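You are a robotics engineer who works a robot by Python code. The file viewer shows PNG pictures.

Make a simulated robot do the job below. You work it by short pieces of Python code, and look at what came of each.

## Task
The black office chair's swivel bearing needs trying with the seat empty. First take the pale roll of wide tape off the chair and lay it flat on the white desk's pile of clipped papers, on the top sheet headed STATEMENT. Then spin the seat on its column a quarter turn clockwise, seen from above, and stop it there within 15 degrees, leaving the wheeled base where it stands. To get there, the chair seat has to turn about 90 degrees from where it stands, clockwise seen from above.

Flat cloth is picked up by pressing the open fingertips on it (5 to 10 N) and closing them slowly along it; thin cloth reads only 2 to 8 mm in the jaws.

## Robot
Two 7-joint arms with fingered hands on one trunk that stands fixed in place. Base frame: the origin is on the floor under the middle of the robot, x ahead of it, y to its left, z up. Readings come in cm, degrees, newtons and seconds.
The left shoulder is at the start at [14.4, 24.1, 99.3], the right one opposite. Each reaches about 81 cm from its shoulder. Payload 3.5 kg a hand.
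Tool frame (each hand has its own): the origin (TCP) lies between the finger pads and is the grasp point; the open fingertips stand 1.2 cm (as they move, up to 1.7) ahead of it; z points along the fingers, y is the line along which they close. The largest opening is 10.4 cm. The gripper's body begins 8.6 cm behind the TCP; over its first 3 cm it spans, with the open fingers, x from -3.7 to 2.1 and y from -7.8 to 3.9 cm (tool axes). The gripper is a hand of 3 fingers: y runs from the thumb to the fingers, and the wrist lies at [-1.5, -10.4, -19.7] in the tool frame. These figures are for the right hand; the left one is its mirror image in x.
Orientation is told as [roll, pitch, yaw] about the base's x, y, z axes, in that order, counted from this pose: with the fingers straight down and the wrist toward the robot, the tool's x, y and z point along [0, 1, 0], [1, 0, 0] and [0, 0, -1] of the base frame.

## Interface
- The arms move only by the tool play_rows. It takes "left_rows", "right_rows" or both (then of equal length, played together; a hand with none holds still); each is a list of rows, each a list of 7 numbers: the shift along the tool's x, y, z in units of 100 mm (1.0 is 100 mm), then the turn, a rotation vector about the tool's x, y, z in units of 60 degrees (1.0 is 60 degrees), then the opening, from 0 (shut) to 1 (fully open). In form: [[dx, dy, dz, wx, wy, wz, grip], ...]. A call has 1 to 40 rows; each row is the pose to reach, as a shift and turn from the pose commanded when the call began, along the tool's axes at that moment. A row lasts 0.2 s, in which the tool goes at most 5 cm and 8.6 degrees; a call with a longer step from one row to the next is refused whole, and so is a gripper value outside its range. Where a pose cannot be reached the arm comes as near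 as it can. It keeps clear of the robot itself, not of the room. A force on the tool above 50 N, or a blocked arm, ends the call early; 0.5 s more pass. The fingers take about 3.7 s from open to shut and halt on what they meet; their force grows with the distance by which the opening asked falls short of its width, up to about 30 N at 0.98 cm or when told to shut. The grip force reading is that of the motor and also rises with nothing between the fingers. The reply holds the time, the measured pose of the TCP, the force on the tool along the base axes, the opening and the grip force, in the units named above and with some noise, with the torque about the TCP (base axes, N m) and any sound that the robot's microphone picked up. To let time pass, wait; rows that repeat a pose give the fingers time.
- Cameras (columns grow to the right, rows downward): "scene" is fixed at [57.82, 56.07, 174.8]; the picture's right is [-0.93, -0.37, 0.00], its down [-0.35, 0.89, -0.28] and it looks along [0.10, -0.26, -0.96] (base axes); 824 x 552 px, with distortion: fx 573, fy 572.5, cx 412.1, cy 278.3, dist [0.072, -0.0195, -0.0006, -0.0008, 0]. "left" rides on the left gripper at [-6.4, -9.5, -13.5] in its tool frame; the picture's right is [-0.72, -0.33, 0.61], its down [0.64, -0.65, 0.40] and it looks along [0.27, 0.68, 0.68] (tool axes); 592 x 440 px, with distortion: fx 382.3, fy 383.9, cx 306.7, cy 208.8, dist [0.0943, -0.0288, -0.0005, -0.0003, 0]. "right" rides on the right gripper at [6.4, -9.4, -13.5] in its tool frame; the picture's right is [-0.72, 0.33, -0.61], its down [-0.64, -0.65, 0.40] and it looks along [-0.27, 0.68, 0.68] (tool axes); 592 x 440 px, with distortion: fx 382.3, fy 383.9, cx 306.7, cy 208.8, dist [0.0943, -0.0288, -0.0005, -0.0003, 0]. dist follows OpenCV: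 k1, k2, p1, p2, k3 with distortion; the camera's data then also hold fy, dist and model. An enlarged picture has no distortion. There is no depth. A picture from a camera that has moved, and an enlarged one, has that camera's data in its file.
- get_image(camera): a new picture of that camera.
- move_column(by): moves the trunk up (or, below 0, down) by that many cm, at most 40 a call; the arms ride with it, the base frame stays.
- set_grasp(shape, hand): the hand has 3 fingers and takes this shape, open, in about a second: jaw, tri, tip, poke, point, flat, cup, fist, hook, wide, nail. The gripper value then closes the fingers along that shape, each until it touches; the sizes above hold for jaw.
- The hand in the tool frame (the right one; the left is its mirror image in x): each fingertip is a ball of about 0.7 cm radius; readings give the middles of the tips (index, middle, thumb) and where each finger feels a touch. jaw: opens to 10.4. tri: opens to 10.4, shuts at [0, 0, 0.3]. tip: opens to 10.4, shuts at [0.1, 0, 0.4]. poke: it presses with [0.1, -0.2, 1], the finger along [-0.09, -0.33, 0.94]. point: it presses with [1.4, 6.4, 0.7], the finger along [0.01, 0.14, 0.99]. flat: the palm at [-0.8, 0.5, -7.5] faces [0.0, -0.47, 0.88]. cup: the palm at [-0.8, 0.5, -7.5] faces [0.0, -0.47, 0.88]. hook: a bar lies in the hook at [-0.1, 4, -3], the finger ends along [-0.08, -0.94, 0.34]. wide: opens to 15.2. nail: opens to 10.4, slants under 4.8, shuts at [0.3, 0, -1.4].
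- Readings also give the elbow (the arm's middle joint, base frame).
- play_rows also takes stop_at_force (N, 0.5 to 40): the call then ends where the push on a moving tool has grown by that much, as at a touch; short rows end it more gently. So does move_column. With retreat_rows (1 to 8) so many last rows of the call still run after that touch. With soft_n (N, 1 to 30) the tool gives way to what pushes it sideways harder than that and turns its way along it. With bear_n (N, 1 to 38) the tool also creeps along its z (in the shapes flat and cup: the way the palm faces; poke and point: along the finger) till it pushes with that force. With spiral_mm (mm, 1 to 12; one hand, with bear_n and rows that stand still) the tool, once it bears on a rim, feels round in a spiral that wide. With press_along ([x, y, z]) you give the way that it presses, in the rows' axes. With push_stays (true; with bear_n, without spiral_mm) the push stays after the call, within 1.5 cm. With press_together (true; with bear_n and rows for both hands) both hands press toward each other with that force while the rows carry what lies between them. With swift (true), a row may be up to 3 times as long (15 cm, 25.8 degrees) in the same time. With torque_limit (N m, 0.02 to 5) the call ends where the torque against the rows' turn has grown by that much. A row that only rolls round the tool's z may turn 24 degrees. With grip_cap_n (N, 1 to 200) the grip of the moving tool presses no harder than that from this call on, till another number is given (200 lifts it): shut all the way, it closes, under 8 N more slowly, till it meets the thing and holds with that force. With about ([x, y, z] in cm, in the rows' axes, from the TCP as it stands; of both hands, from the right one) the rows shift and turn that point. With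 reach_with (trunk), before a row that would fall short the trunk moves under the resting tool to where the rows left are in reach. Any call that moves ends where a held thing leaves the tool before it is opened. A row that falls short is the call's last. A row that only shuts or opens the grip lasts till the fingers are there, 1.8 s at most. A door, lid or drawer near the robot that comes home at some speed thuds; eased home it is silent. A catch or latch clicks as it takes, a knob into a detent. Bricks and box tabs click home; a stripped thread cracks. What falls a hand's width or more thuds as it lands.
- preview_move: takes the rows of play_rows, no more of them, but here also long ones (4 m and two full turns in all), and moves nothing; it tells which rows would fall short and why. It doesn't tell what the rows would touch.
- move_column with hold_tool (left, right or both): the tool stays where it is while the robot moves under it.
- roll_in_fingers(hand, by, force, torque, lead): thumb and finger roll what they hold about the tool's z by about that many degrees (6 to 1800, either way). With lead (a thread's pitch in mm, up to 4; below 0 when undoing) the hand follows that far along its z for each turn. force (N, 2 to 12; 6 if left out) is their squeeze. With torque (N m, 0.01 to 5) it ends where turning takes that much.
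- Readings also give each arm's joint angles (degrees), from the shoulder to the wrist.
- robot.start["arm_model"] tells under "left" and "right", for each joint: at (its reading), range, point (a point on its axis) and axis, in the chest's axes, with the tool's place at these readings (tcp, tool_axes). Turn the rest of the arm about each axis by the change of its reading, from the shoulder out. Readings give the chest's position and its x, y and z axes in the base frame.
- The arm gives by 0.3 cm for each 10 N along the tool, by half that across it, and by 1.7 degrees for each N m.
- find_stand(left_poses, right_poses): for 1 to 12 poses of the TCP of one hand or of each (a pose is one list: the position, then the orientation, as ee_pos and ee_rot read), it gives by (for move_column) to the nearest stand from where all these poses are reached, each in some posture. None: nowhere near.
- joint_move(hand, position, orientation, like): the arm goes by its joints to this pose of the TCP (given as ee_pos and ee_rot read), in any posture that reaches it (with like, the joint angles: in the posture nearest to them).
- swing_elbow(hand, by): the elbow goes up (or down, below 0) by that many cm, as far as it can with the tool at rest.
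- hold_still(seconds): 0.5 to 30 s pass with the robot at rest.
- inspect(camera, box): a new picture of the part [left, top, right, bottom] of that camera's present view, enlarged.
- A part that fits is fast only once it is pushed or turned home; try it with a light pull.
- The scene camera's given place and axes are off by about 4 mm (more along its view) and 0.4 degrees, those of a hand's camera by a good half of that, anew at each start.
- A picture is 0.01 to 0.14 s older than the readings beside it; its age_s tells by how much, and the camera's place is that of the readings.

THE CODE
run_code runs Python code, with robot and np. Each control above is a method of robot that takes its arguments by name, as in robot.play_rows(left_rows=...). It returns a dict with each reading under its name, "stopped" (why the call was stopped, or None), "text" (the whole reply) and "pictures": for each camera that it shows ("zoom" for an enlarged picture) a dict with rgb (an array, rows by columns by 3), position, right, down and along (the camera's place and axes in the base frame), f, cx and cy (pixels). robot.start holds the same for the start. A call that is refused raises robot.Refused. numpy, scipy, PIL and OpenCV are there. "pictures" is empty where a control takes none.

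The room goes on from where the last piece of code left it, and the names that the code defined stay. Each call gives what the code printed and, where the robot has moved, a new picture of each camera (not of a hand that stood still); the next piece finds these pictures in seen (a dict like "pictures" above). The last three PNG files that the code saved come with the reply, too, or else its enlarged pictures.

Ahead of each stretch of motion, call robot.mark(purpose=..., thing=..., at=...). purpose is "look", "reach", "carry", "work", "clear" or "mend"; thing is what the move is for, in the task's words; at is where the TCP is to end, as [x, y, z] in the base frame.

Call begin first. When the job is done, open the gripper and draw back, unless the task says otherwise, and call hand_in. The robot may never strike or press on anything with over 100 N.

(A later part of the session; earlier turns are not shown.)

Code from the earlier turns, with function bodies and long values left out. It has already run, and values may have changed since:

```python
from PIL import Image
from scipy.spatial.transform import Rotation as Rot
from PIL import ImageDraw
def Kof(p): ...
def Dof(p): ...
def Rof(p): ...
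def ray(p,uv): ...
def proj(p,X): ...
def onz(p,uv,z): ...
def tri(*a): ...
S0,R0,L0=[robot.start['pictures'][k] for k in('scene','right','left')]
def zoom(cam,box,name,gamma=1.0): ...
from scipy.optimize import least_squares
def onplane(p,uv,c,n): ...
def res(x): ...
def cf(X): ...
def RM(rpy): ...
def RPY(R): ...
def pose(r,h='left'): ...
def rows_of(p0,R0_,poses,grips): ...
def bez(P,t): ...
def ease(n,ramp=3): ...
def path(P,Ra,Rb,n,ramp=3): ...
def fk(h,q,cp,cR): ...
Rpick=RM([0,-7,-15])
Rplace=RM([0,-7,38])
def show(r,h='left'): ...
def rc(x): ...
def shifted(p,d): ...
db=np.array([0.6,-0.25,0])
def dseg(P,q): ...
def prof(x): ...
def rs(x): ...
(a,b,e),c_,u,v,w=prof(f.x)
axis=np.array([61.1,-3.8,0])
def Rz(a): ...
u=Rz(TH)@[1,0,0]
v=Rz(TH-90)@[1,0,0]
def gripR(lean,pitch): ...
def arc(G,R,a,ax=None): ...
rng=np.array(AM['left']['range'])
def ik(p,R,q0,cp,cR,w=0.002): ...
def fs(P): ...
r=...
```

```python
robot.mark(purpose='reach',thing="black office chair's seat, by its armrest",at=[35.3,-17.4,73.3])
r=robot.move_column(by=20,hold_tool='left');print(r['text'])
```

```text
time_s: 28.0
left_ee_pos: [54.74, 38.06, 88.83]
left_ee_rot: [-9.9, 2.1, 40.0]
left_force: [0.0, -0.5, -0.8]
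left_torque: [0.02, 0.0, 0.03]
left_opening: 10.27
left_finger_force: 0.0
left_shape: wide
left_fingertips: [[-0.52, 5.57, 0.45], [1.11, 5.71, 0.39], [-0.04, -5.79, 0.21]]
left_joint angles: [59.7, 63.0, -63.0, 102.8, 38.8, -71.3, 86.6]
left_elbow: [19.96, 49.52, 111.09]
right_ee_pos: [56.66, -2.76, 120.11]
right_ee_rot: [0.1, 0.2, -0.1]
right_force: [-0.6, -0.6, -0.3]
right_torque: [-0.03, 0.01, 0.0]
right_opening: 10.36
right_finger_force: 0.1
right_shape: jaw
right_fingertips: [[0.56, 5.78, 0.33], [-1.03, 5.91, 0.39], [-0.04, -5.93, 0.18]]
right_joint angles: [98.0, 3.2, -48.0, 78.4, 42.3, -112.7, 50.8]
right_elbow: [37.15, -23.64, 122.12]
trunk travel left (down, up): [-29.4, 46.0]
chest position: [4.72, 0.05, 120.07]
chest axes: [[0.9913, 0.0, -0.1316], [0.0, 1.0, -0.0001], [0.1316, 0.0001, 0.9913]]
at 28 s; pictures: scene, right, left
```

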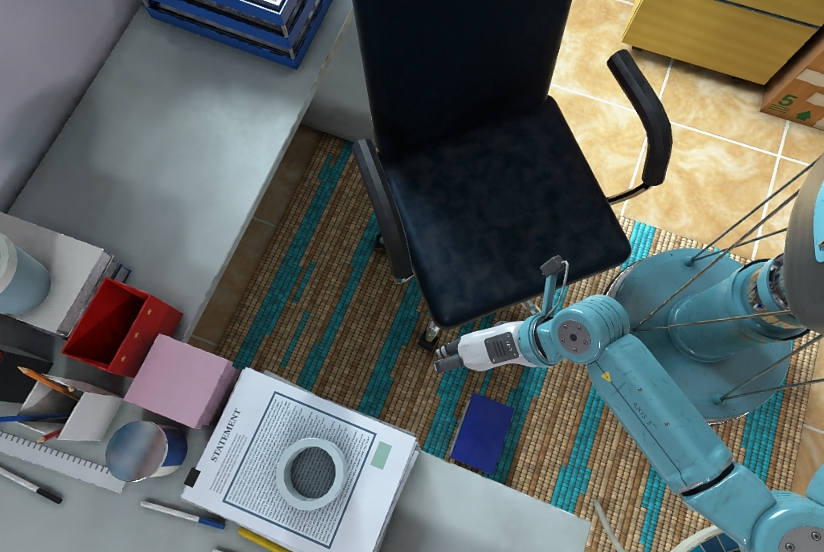

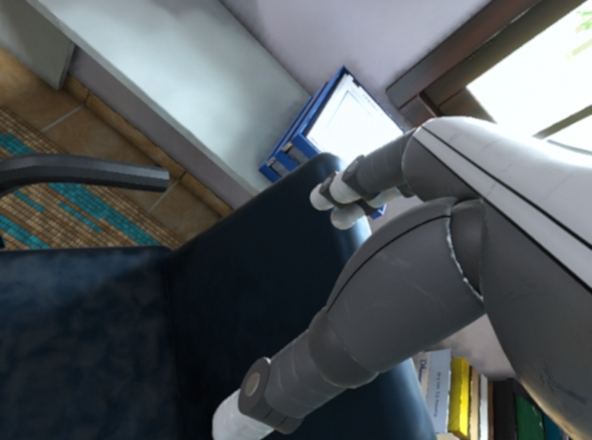

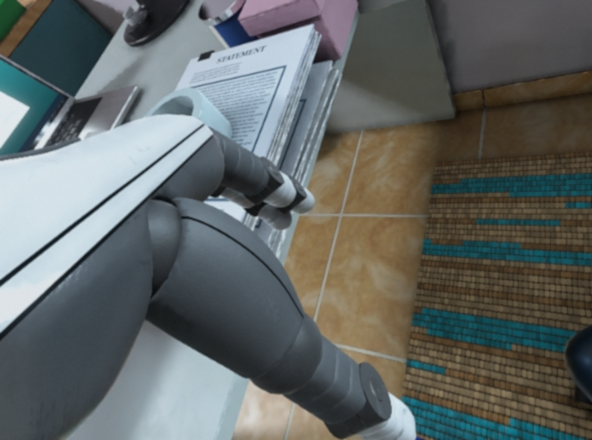

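```python
R3=seen['right'];S3=seen['scene']
ZC1=zoom('scene',[330,0,824,370],'z1.png',0.6)
ZR3=zoom('right',[250,110,500,440],'z2.png',0.6)
X,e_=tri((R0,(445,64)),(R3,(328,153)));print(X,e_,(X-axis)@u,(X-axis)@v)
for uv in((345,160),(368,232),(412,360),(433,435)):
    for z in (97,99):
        X=onz(R3,uv,z);print(uv,z,round((X-axis)@u,1),round((X-axis)@v,1))
print('cabinet',onz(S3,(622,41),5),onz(S3,(765,85),5),'box',onz(S3,(762,110),0))
cp=np.array(r['chest position']);cR=np.array(r['chest axes']).T
pc,Rc=pose(r)
G=c_+u*7.5-v*27.67+[0,0,73.3];Rg=gripR(27,15)
pre=G-Rg[:,2]*7
F=path([pc,[46,18,88],pre-Rg[:,2]*9,pre],Rc,Rg,17)
print(G,pre);print(np.array([p for p,_ in F])[::2])
print(robot.preview_move(left_rows=rows_of(pc,Rc,F+[(G+Rg[:,2]*0.7,Rg)]+[arc(G+Rg[:,2]*0.7,Rg,a) for a in range(5,100,5)],0.66))['text'])
```

```text
[ 92.56  -8.72 100.22] [0.05085783428478201, 0.05085783428477584] -24.916086727356575 19.823146960784005
(345, 160) 97 -32.4 21.4
(345, 160) 99 -29.8 20.0
(368, 232) 97 -32.5 8.5
(368, 232) 99 -30.0 7.8
(412, 360) 97 -33.2 -10.7
(412, 360) 99 -30.6 -10.4
(433, 435) 97 -32.5 -19.7
(433, 435) 99 -30.0 -18.9
cabinet [ 40.3  -96.53   5.  ] [ -8.34 -96.13   5.  ] box [-11.54 -90.74   0.  ]
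[ 35.28 -17.37  73.3 ] [ 34.32 -13.94  79.32]
[[ 54.36  37.2   88.79]
 [ 51.99  31.8   88.57]
 [ 48.73  24.45  88.22]
 [ 45.49  17.1   87.75]
 [ 42.29   9.74  87.09]
 [ 39.21   2.37  86.11]
 [ 36.38  -4.98  84.52]
 [ 34.39 -11.73  81.61]
 [ 34.32 -13.94  79.32]]
every row is in reach
left fingertips at the last pose, as now bent (base frame): [[52.1, 18.4, 71.3], [53.3, 19.3, 70.5], [46.0, 27.5, 74.1]]
at 28 s; pictures: scene, z1.png, z2.png
```

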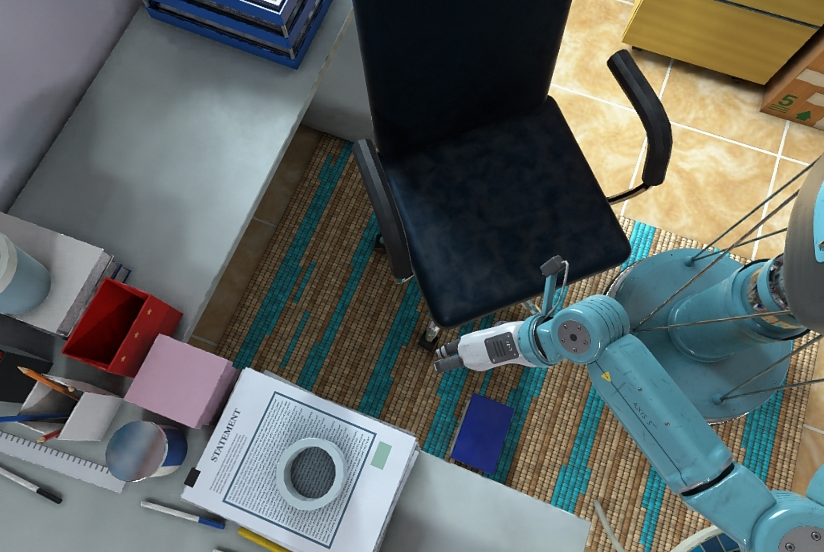

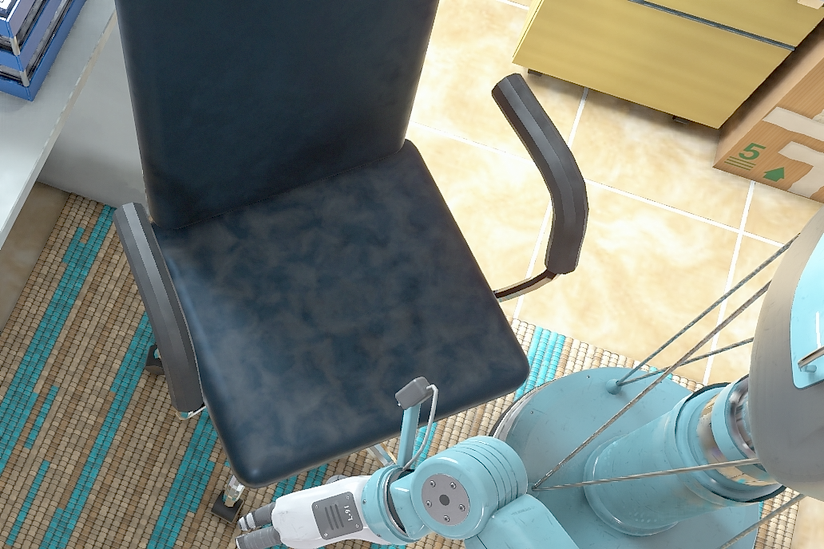

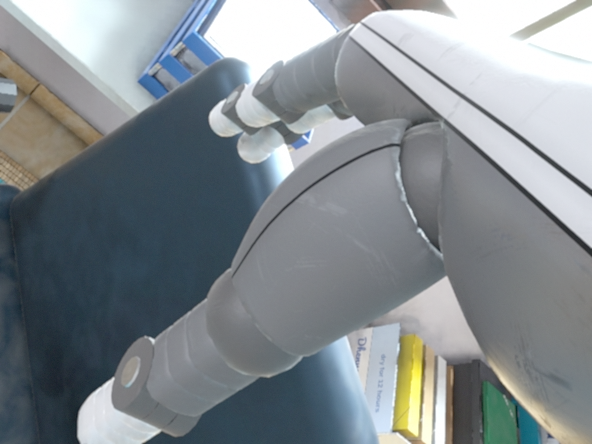

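```python
r=robot.play_rows(left_rows=rows_of(pc,Rc,F,0.66));pc,Rc=F[-1];show(r)
```

```text
stopped : None
time_s : 31.9
left_ee_pos : [34.15, -13.94, 79.34]
left_ee_rot : [-27.2, 14.9, 42.3]
left_force : [-0.3, 0.1, 0.1]
left_torque : [0.02, 0.01, -0.02]
left_opening : 10.27
left_finger_force : 0.1
left_shape : wide
left_fingertips : [[-0.52, 5.57, 0.45], [1.11, 5.71, 0.39], [-0.04, -5.79, 0.21]]
left_joint angles : [42.1, -6.8, -87.8, 94.7, 1.5, -101.5, 142.8]
left_elbow : [23.65, 17.64, 95.59]
left joints allow a turn about the tool's z of : [360.0, -20.0]
trunk travel left (down, up) : [-29.4, 46.0]
chest position : [4.73, 0.04, 120.05]
chest axes : [[0.9913, 0.0, -0.1318], [0.0, 1.0, 0.0], [0.1318, 0.0, 0.9913]]
at 32 s; pictures: scene, left
```

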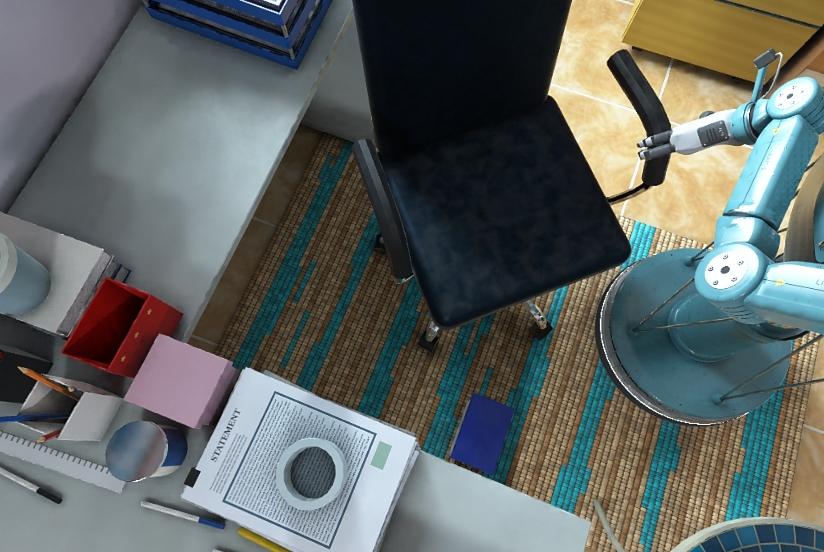

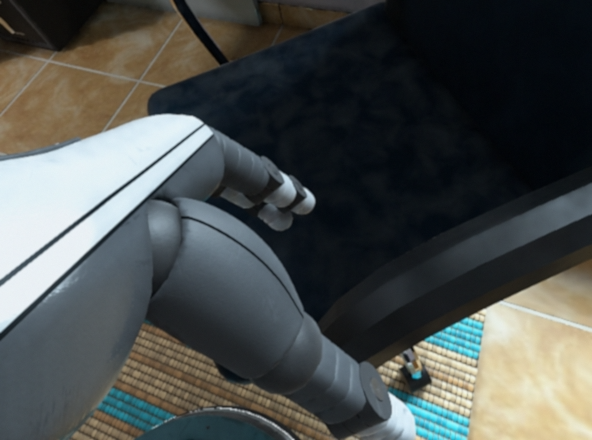

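```python
L4=seen['left'];S4=seen['scene']
im=Image.fromarray((255*(L4['rgb']/255.)**0.5).astype(np.uint8)).resize((1184,880),Image.LANCZOS);d=ImageDraw.Draw(im)
prof_a=prof(least_squares(rs,[np.radians(133),0,27.5]).x)
a_,c2,u2,v2,w2=prof_a[0][0],prof_a[1],prof_a[2],prof_a[3],prof_a[4]
CL=np.array([c2-v2*w2+u2*q[0]+[0,0,q[1]] for q in a_]);print(CL)
for X in CL:
    q=proj(L4,X)[0]*2;rad=2.05*L4['f']*2/((X-L4['position'])@L4['along'])
    d.ellipse([q[0]-rad,q[1]-rad,q[0]+rad,q[1]+rad],outline='red');d.ellipse([q[0]-3,q[1]-3,q[0]+3,q[1]+3],fill='red')
for k in range(5):
    X=np.array([61.1+28.55*np.cos(1.433+k*2*np.pi/5),-3.8+28.55*np.sin(1.433+k*2*np.pi/5),6.5]);q=proj(L4,X)[0]*2;print(k,X,q/2)
    d.ellipse([q[0]-3,q[1]-3,q[0]+3,q[1]+3],fill='lime')
im.save('z1.png')
ZL4=zoom('left',[370,330,470,410],'z2.png',0.7)
ZS4=zoom('scene',[600,100,750,200],'z3.png',0.7)
im=Image.open('z3.png');d=ImageDraw.Draw(im);pm,Rm=pose(r)
for t in r['left_fingertips']:
    q=proj(shifted(ZS4,db),pm+Rm@np.array(t))[0]; d.ellipse([q[0]-3,q[1]-3,q[0]+3,q[1]+3],fill='lime')
im.save('z3.png')
```

```text
[[ 47.77 -31.09  74.67]
 [ 43.29 -26.14  75.12]
 [ 39.19 -21.61  75.1 ]
 [ 35.89 -17.95  74.22]
 [ 33.92 -15.78  71.83]
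 [ 32.45 -14.15  68.2 ]
 [ 31.29 -12.88  64.03]]
0 [65.02 24.48  6.5 ] [250.16 214.12]
1 [35.42  8.67  6.5 ] [258.86 344.24]
2 [ 41.31 -24.37   6.5 ] [412.24 372.44]
3 [ 74.55 -28.98   6.5 ] [463.65 237.28]
4 [89.21  1.21  6.5 ] [359.27 161.27]
at 32 s; pictures: z1.png, z2.png, z3.png
```

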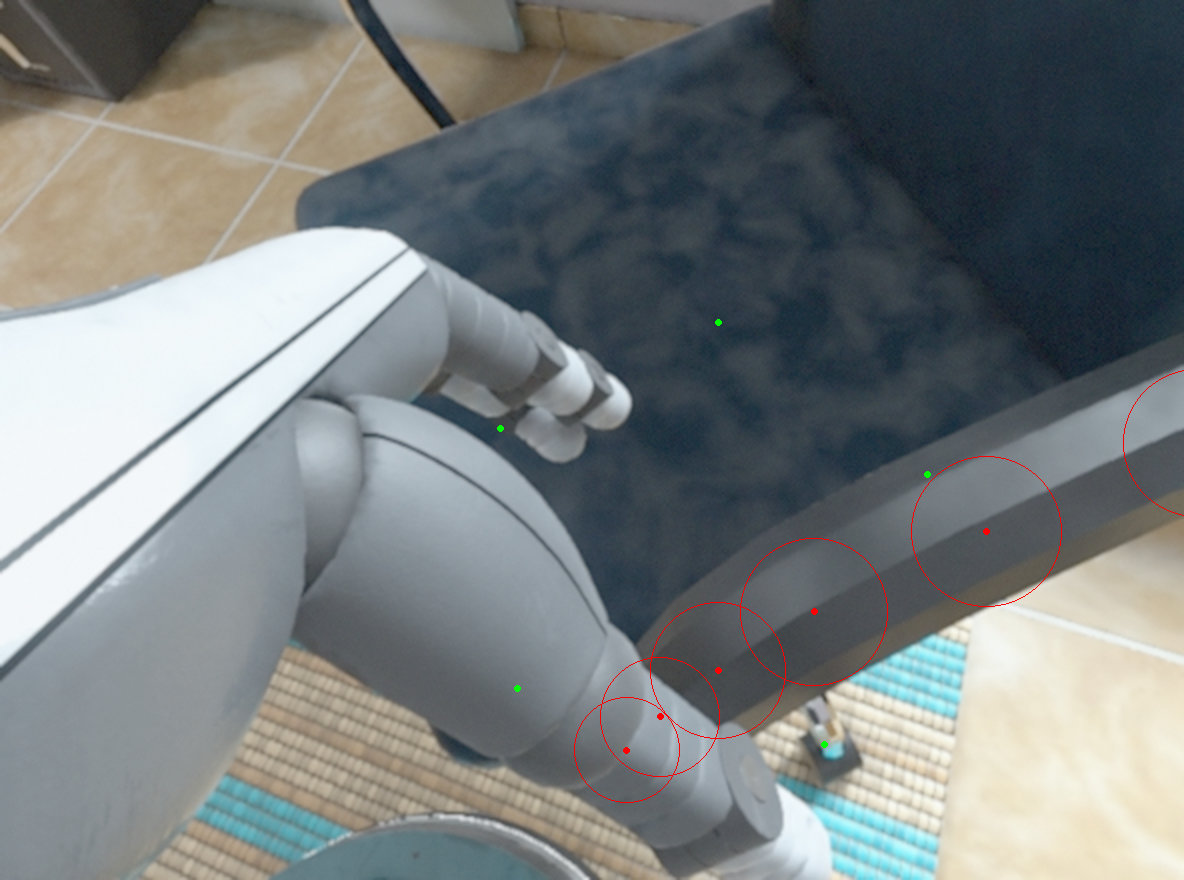

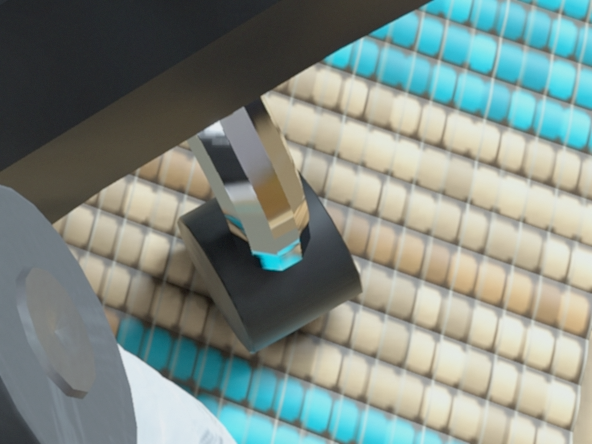

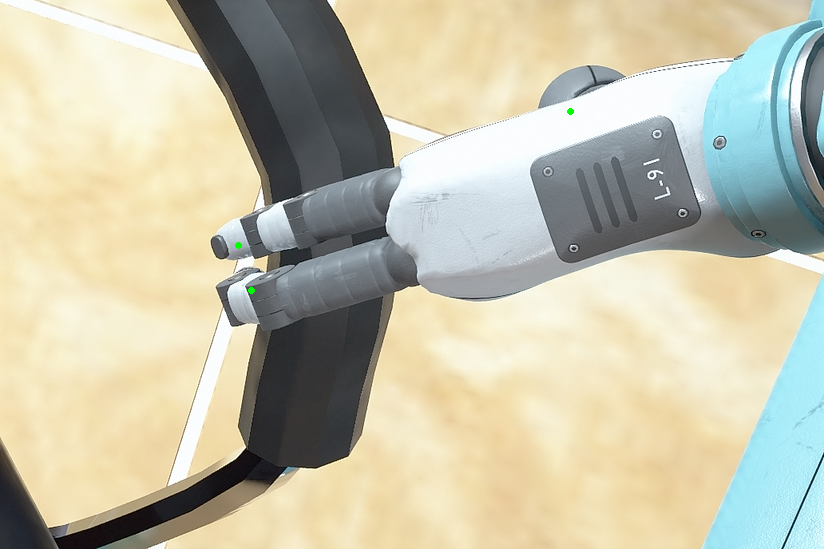

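```python
c4=onz(ZL4,(272,245),6.5);print('caster4',c4,'axis from it',c4[:2]-28.55*np.array([np.cos(1.433+4*np.pi/5),np.sin(1.433+4*np.pi/5)]))
G1=G+np.array([-0.1,0.35,0.5])+Rg[:,2]*0.7;print(G1)
B=path([pc,G1],Rc,Rg,5,2)
r=robot.play_rows(left_rows=rows_of(pc,Rc,B,[0.64,0.6,0.56,0.52,0.48]));pc,Rc=B[-1]
print(r['left_ee_pos'],r['left_force'],r['left_opening'],r['stopped'],r.get('left_touch'))
if r['stopped'] is None and np.linalg.norm(r['left_force'])<4:
    r=robot.play_rows(left_rows=[[0,0,0,0,0,0,0.0]]*2,grip_cap_n=22)
show(r)
```

```text
caster4 [ 41.29 -25.04   6.5 ] axis from it [61.08 -4.47]
[ 35.28 -17.36  73.2 ]
[35.11, -17.35, 73.32] [-0.1, 1.0, 0.7] 7.92 None None
stopped : None
time_s : 36.4
left_ee_pos : [35.22, -17.35, 73.31]
left_ee_rot : [-27.2, 14.6, 42.3]
left_force : [0.6, -1.5, 0.3]
left_mean force : [0.66, -0.07, -0.13]
left_torque : [0.04, -0.07, -0.03]
left_opening : 3.99
left_finger_force : 22.4
left_shape : wide
left_fingertips : [[-0.61, 2.83, 0.36], [1.13, 3.36, 0.28], [-0.02, -2.1, 0.31]]
left_touch : [[-0.53, 2.5, 0.29], [1.17, 2.9, 0.37], [0.02, -1.72, 0.1]]
left_joint angles : [39.8, -13.7, -90.3, 74.3, -0.7, -88.1, 144.8]
left_elbow : [22.2, 14.07, 95.33]
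left joints allow a turn about the tool's z of : [150.0, 0.0]
trunk travel left (down, up) : [-29.4, 46.0]
chest position : [4.75, 0.01, 120.06]
chest axes : [[0.9912, 0.0, -0.1322], [0.0, 1.0, 0.0001], [0.1322, -0.0001, 0.9912]]
at 36 s; pictures: scene, left
```

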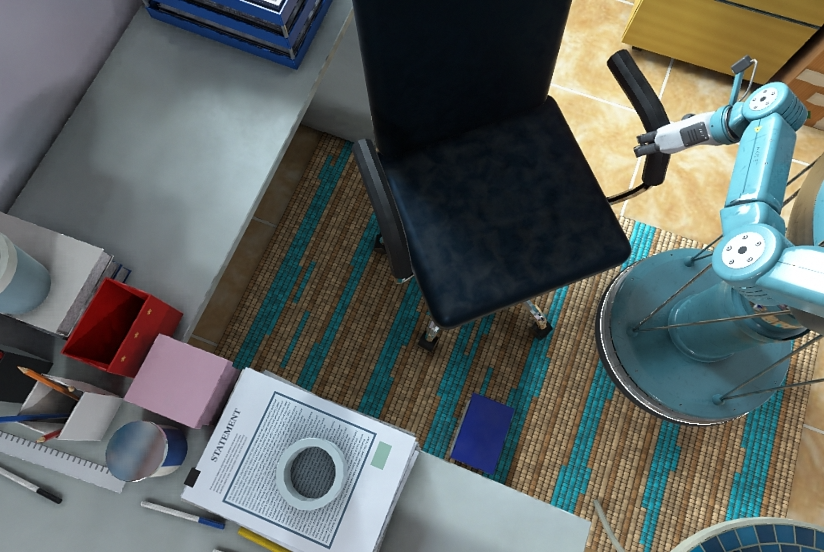

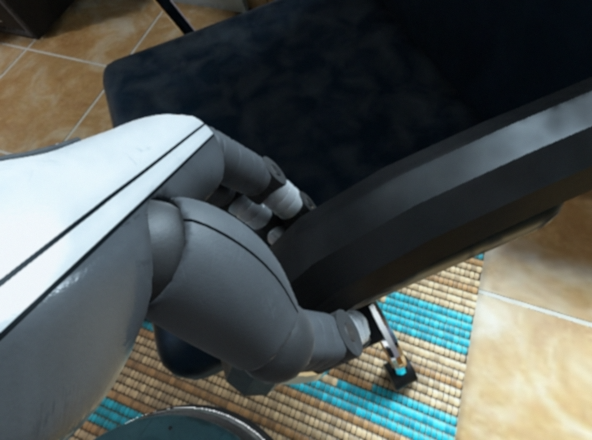

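```python
axis=np.array([61.0,-4.0,0]);L5=seen['left']
robot.mark(purpose='work',thing="black office chair's seat",at=[float(x) for x in arc(G1,Rg,90)[0]])
print(robot.preview_move(left_rows=rows_of(pc,Rc,[arc(G1,Rg,a) for a in range(3,96,3)],0))['text'])
H=[arc(G1,Rg,a) for a in np.r_[0.4,np.arange(1,12.1,1)]]
r=robot.play_rows(left_rows=rows_of(pc,Rc,H,0),stop_at_force=20);show(r)
if r['stopped'] is None: pc,Rc=H[-1]
def frt(r):
    p=np.array(r['left_ee_pos']);e=p-axis;e[2]=0;e/=np.linalg.norm(e);t=np.array([e[1],-e[0],0]);F_=np.array(r.get('left_mean force',r['left_force']))
    print('force radial(out) %.1f tangential(cw) %.1f z %.1f'%(F_@e,F_@t,F_[2]))
frt(r)
ZB1=zoom('scene',[360,220,570,360],'z1.png',0.6)
```

```text
left hand would fall short: row 24 (row 24: joint 3 at its end (1 is at the shoulder); short by 0.7 cm and 1.0 degrees; another posture of the arm reaches the last pose; with reach_with the robot looks for a place from which the rows are in reach)
left fingertips at the last pose, as now bent (base frame): [[50.2, 19.8, 72.5], [51.6, 20.5, 71.7], [47.5, 24.0, 73.6]]
stopped : None
time_s : 39.5
left_ee_pos : [33.03, -11.76, 73.17]
left_ee_rot : [-27.0, 14.5, 30.5]
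left_force : [2.4, -3.6, -0.3]
left_torque : [0.05, -0.13, -0.07]
left_opening : 3.94
left_finger_force : 21.8
left_shape : wide
left_fingertips : [[-0.58, 2.75, 0.43], [1.13, 3.36, 0.28], [-0.02, -2.1, 0.31]]
left_touch : [[-0.52, 2.5, 0.29], [1.21, 2.89, 0.38], [-0.04, -1.75, 0.05]]
left_joint angles : [39.1, 1.7, -91.5, 94.3, -1.0, -86.4, 135.8]
left_elbow : [22.6, 21.97, 93.91]
left joints allow a turn about the tool's z of : [360.0, -40.0]
trunk travel left (down, up) : [-29.4, 46.0]
chest position : [4.74, -0.01, 120.08]
chest axes : [[0.9913, 0.0, -0.1319], [0.0, 1.0, 0.0003], [0.1319, -0.0003, 0.9913]]
force radial(out) -1.4 tangential(cw) -4.1 z -0.3
at 39 s; pictures: scene, left, z1.png
```

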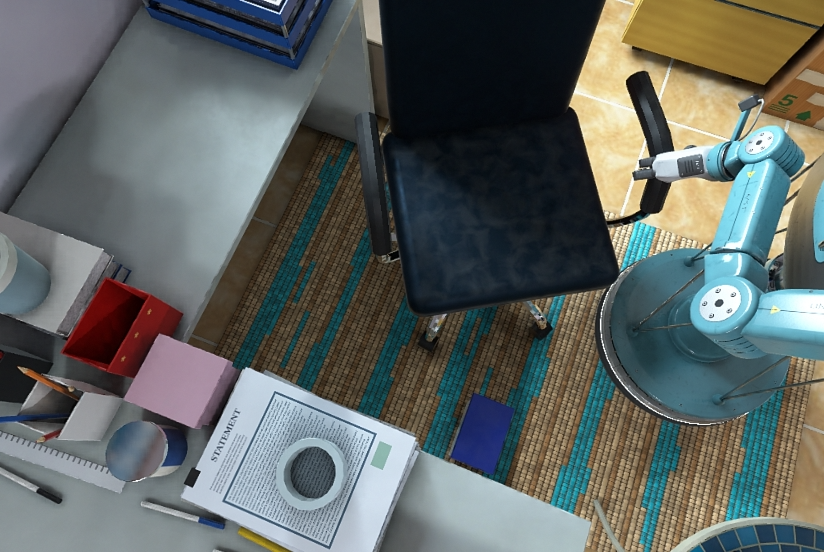

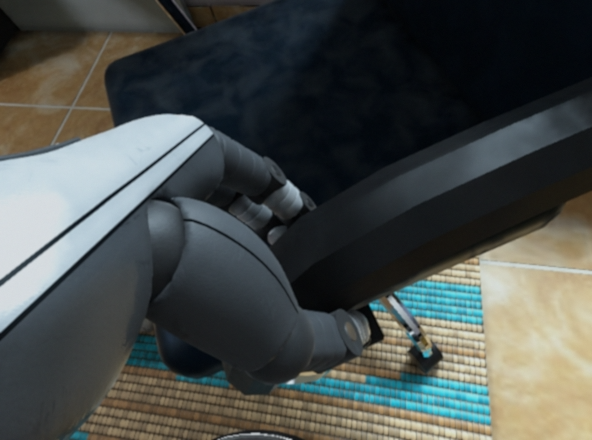

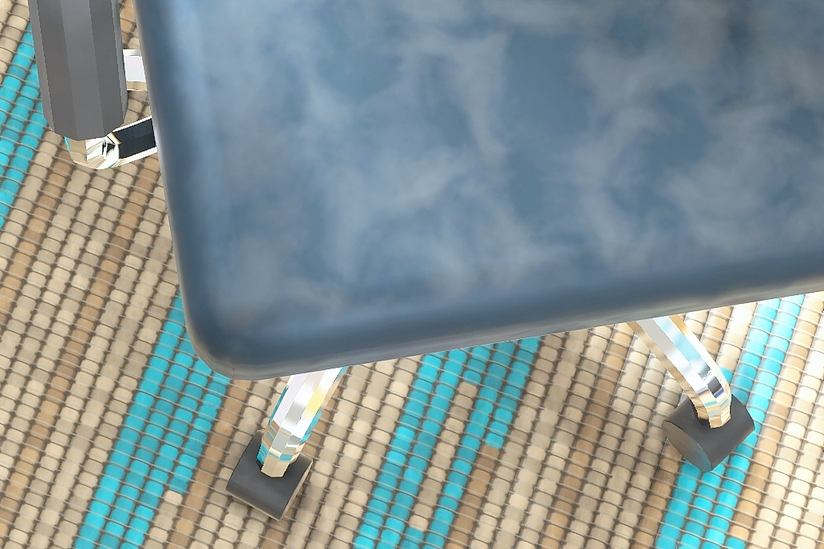

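```python
def plan(a0,a1,n,lean1,pit1,lean0=27,pit0=15,aend=65):
    out=[]
    for s_ in ease(n,3):
        a=a0+(a1-a0)*s_;k=np.clip((a-a0)/(aend-a0),0,1)
        out.append(arc(G1,gripR(lean0+(lean1-lean0)*k,pit0+(pit1-pit0)*k),a))
    return out
for n,l1,p1_ in((24,27,15),(30,27,15),(38,27,15),(30,27,19),(30,27,22),(30,22,15),(30,20,15),(30,22,19)):
    print(n,l1,p1_,robot.preview_move(left_rows=rows_of(pc,Rc,plan(12,90.5,n,l1,p1_),0))['text'].split('\n')[0])
```

```text
24 27 15 every row is in reach
30 27 15 every row is in reach
38 27 15 every row is in reach
30 27 19 every row is in reach
30 27 22 every row is in reach
30 22 15 every row is in reach
30 20 15 every row is in reach
30 22 19 every row is in reach
at 39 s; pictures: scene
```

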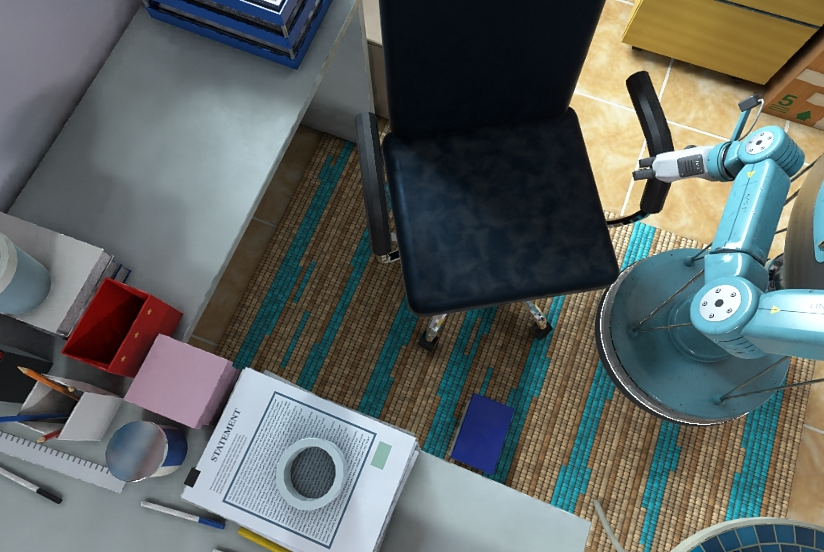

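```python
H=plan(12,54,16,27,15)
r=robot.play_rows(left_rows=rows_of(pc,Rc,H,0));show(r);frt(r)
if r['stopped'] is None: pc,Rc=H[-1]
ZB1=zoom('scene',[360,220,570,360],'z1.png',0.6)
for n,l1,p1_ in((16,27,15),(22,27,15),(22,27,19)):
    print(n,l1,p1_,robot.preview_move(left_rows=rows_of(pc,Rc,plan(54,90.5,n,l1,p1_,aend=72),0))['text'].split('\n')[0])
```

```text
stopped : None
time_s : 43.2
left_ee_pos : [35.03, 8.8, 73.27]
left_ee_rot : [-27.3, 14.8, -11.5]
left_force : [-0.2, -3.1, 0.1]
left_torque : [-0.06, -0.14, 0.01]
left_opening : 3.91
left_finger_force : 22.2
left_shape : wide
left_fingertips : [[-0.58, 2.75, 0.43], [1.13, 3.36, 0.28], [-0.02, -2.1, 0.31]]
left_touch : [[-0.54, 2.44, 0.29], [1.18, 2.87, 0.41], [-0.17, -1.8, 0.1]]
left_joint angles : [61.2, 46.1, -104.6, 112.3, 24.9, -37.5, 94.6]
left_elbow : [24.52, 43.67, 105.43]
left joints allow a turn about the tool's z of : [350.0, -130.0]
trunk travel left (down, up) : [-29.4, 46.0]
chest position : [4.75, -0.0, 120.03]
chest axes : [[0.9912, 0.0, -0.1323], [0.0, 1.0, 0.0002], [0.1323, -0.0002, 0.9912]]
force radial(out) -1.2 tangential(cw) -2.9 z 0.1
16 27 15 every row is in reach
22 27 15 every row is in reach
22 27 19 every row is in reach
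at 43 s; pictures: scene, left, z1.png
```

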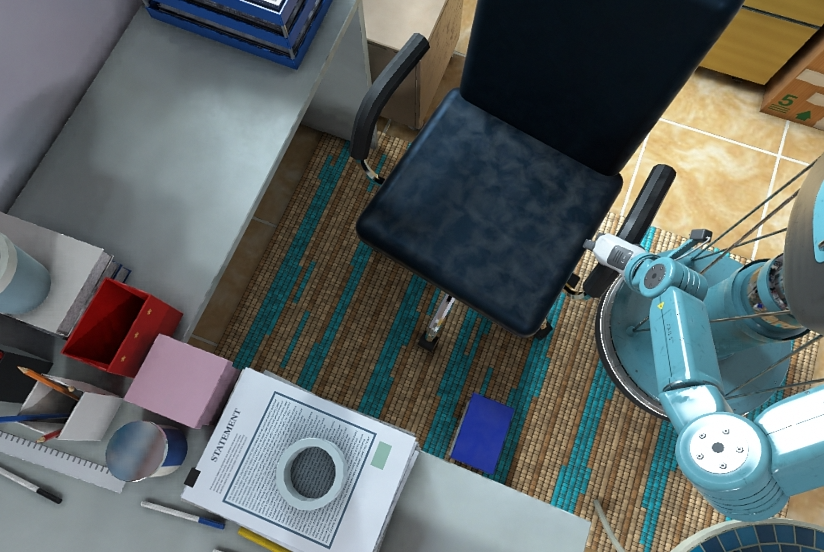

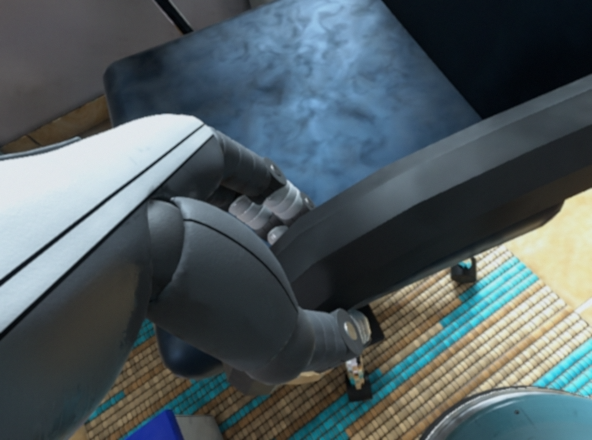

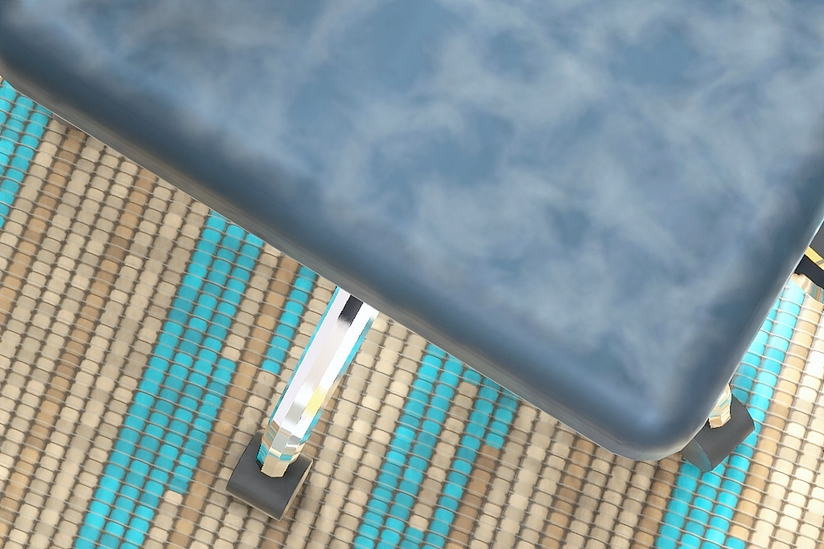

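```python
H=plan(54,90.3,20,27,15,aend=72)
r=robot.play_rows(left_rows=rows_of(pc,Rc,H,0));show(r);frt(r)
if r['stopped'] is None: pc,Rc=H[-1]
ZB1=zoom('scene',[360,220,570,360],'z1.png',0.6)
ZC2=zoom('scene',[330,0,824,400],'z2.png',0.6)
```

```text
stopped : None
time_s : 47.4
left_ee_pos : [47.54, 21.69, 73.3]
left_ee_rot : [-27.3, 14.7, -47.8]
left_force : [0.0, -4.2, -0.1]
left_torque : [-0.08, -0.08, -0.02]
left_opening : 3.91
left_finger_force : 21.8
left_shape : wide
left_fingertips : [[-0.58, 2.75, 0.43], [1.09, 3.31, 0.32], [-0.02, -2.1, 0.31]]
left_touch : [[-0.47, 2.41, 0.26], [1.23, 2.89, 0.42], [-0.11, -1.88, 0.14]]
left_joint angles : [71.3, 37.9, -101.3, 59.7, 125.5, -48.5, -35.6]
left_elbow : [29.12, 40.16, 107.86]
left joints allow a turn about the tool's z of : [20.0, -130.0]
trunk travel left (down, up) : [-29.4, 46.0]
chest position : [4.75, -0.0, 120.09]
chest axes : [[0.9913, 0.0, -0.132], [0.0, 1.0, 0.0002], [0.132, -0.0002, 0.9913]]
force radial(out) -3.7 tangential(cw) -1.9 z -0.1
at 47 s; pictures: scene, left, z1.png, z2.png
```

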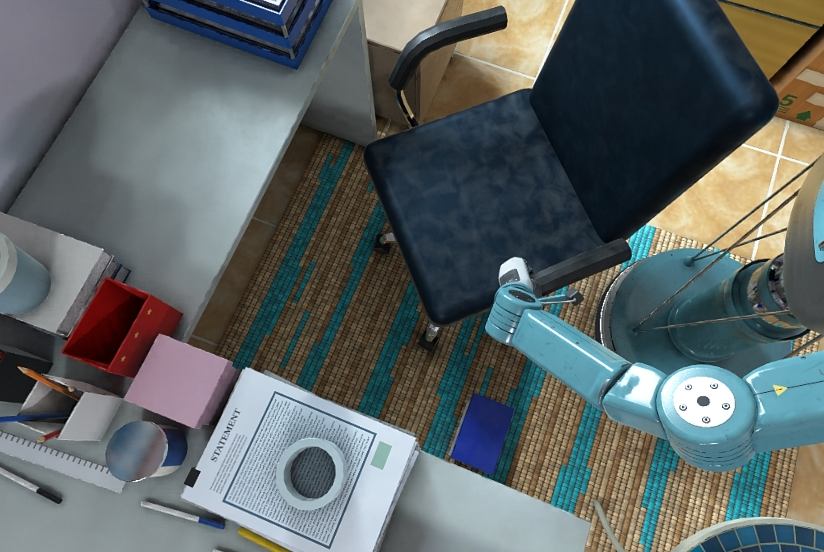

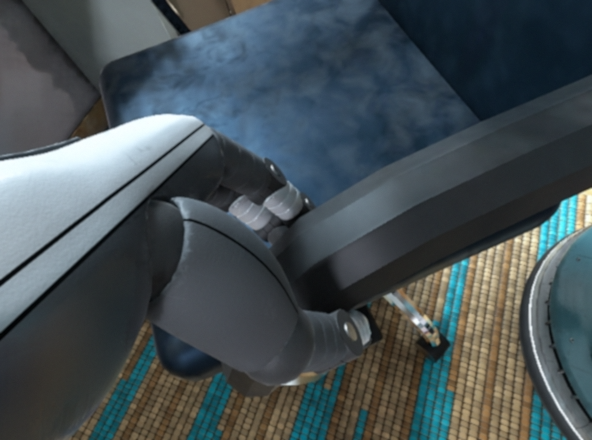

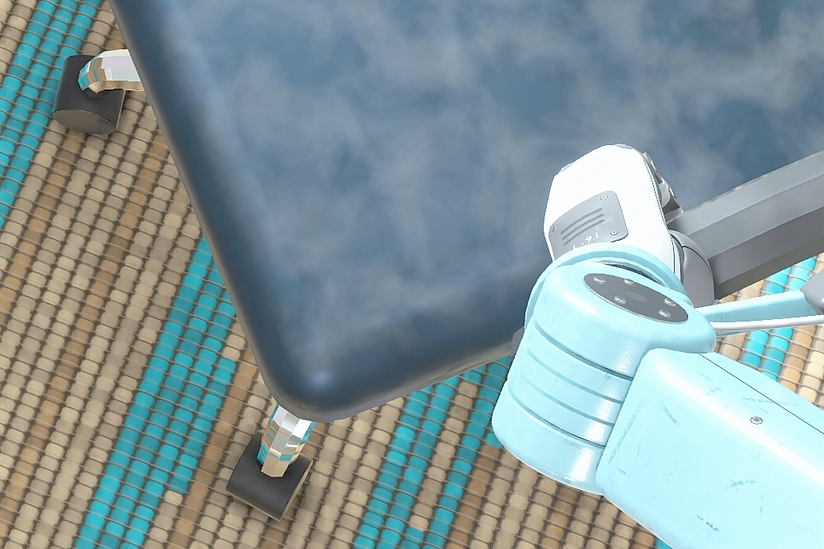

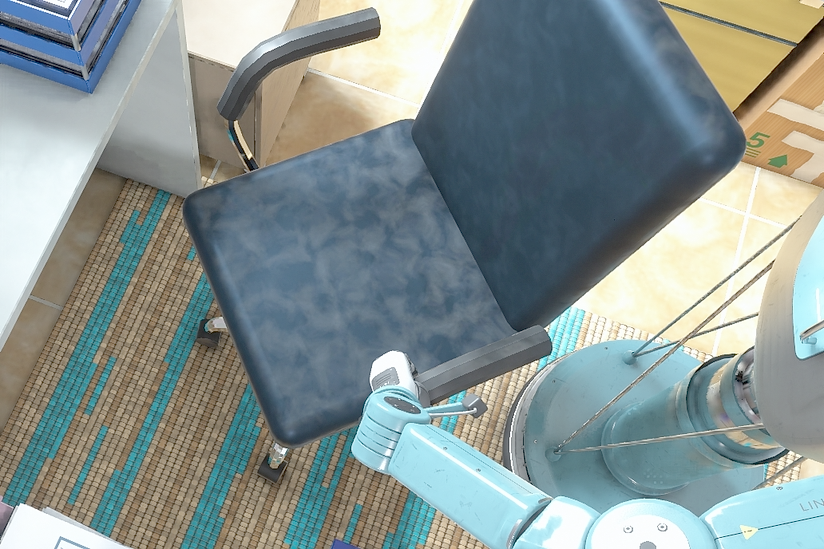

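```python
E=[onz(ZC2,uv,50) for uv in((205,186),(390,123),(188,228),(268,422))]
h1=np.degrees(np.arctan2(*(E[0]-E[1])[[1,0]]));h2=np.degrees(np.arctan2(*(E[3]-E[2])[[1,0]]))-90
print('heading now',h1,h2,'turned',132.8-(h1+h2)/2)
end=pc-Rc[:,2]*9+np.array([-2,3,7])
K=path([pc,pc-Rc[:,2]*9,end],Rc,Rc,8,2)
pv=robot.preview_move(left_rows=rows_of(pc,Rc,K,0.66))['text'];print(pv,end)
if abs(132.8-(h1+h2)/2-90)<5 and 'every row is in reach' in pv:
    robot.mark(purpose='clear',thing="black office chair's seat",at=[float(x) for x in end])
    r=robot.play_rows(left_rows=[[0,0,0,0,0,0,0.62]])
    print(r['left_opening'],r.get('left_touch'),r['left_force'])
    if r['left_opening']>7:
        r=robot.play_rows(left_rows=rows_of(pc,Rc,K,0.66));pc,Rc=K[-1];show(r)
ZB1=zoom('scene',[360,220,570,360],'z1.png',0.6)
ZC3=zoom('scene',[330,0,824,400],'z2.png',0.6)
ZP=zoom('scene',[160,340,460,552],'z3.png')
```

```text
heading now 42.61482164075297 43.11365976071514 turned 89.93575929926595
every row is in reach
left fingertips at the last pose, as now bent (base frame): [[51.4, 23.5, 87.2], [52.8, 24.4, 86.4], [48.6, 27.5, 88.3]] [50.19 26.01 87.94]
9.6 None [-0.3, 0.0, 0.6]
stopped : None
time_s : 51.5
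left_ee_pos : [50.11, 25.98, 87.96]
left_ee_rot : [-27.0, 15.0, -47.5]
left_force : [-0.7, 0.3, -0.6]
left_torque : [0.01, -0.03, 0.03]
left_opening : 9.64
left_finger_force : 0.0
left_shape : wide
left_fingertips : [[-0.65, 5.71, 0.24], [1.07, 5.69, 0.43], [-0.07, -5.81, 0.19]]
left_joint angles : [89.6, 48.6, -102.5, 71.4, 125.1, -61.5, -26.4]
left_elbow : [28.42, 44.86, 116.01]
left joints allow a turn about the tool's z of : [40.0, -150.0]
trunk travel left (down, up) : [-29.4, 46.0]
chest position : [4.72, 0.02, 120.11]
chest axes : [[0.9913, 0.0, -0.1316], [0.0, 1.0, 0.0], [0.1316, 0.0, 0.9913]]
at 51 s; pictures: scene, left, z1.png, z2.png, z3.png
```

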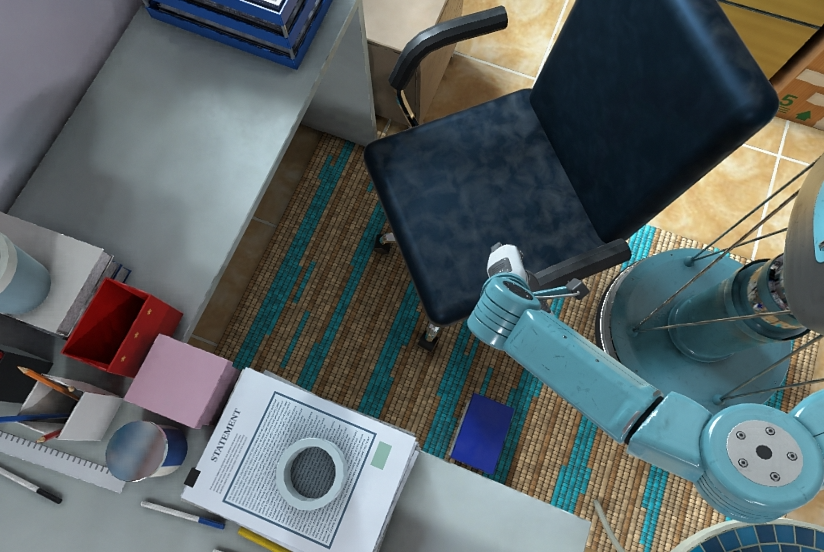

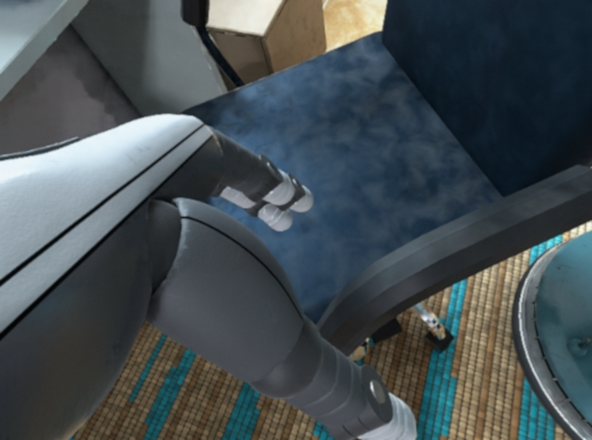

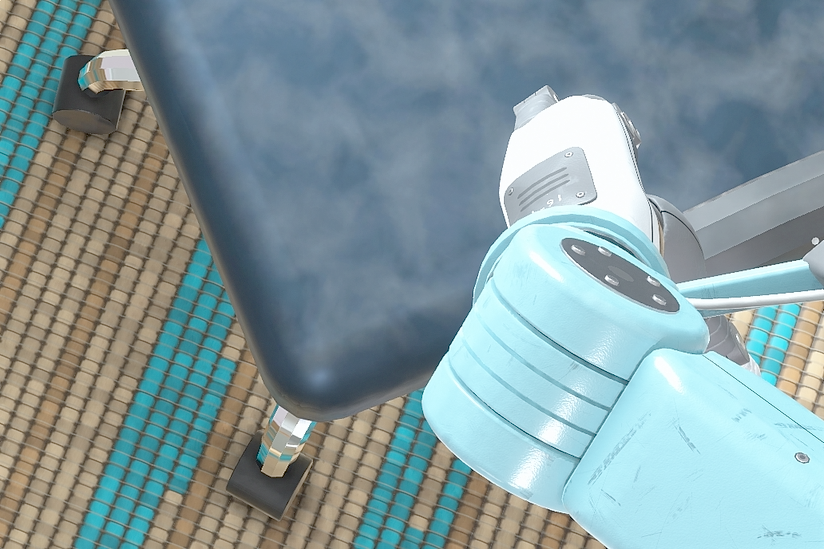

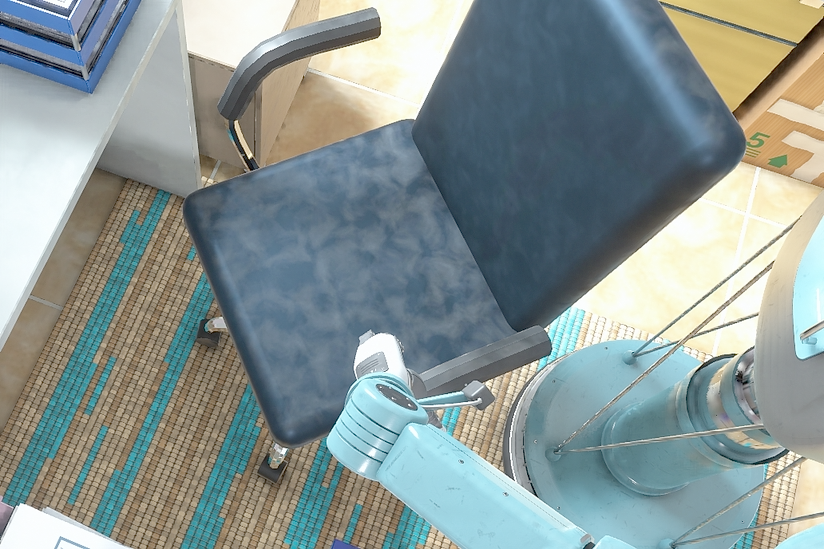

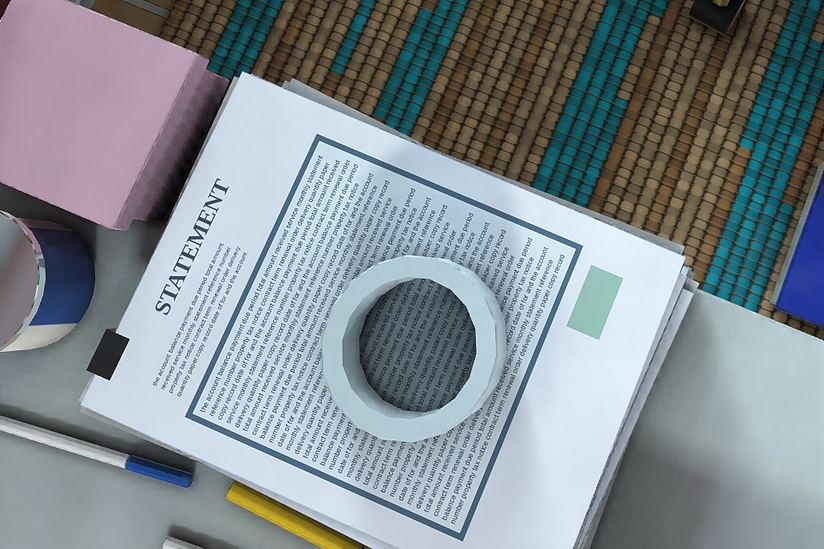

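Request:
hand_in()

```text
Handed in.
```

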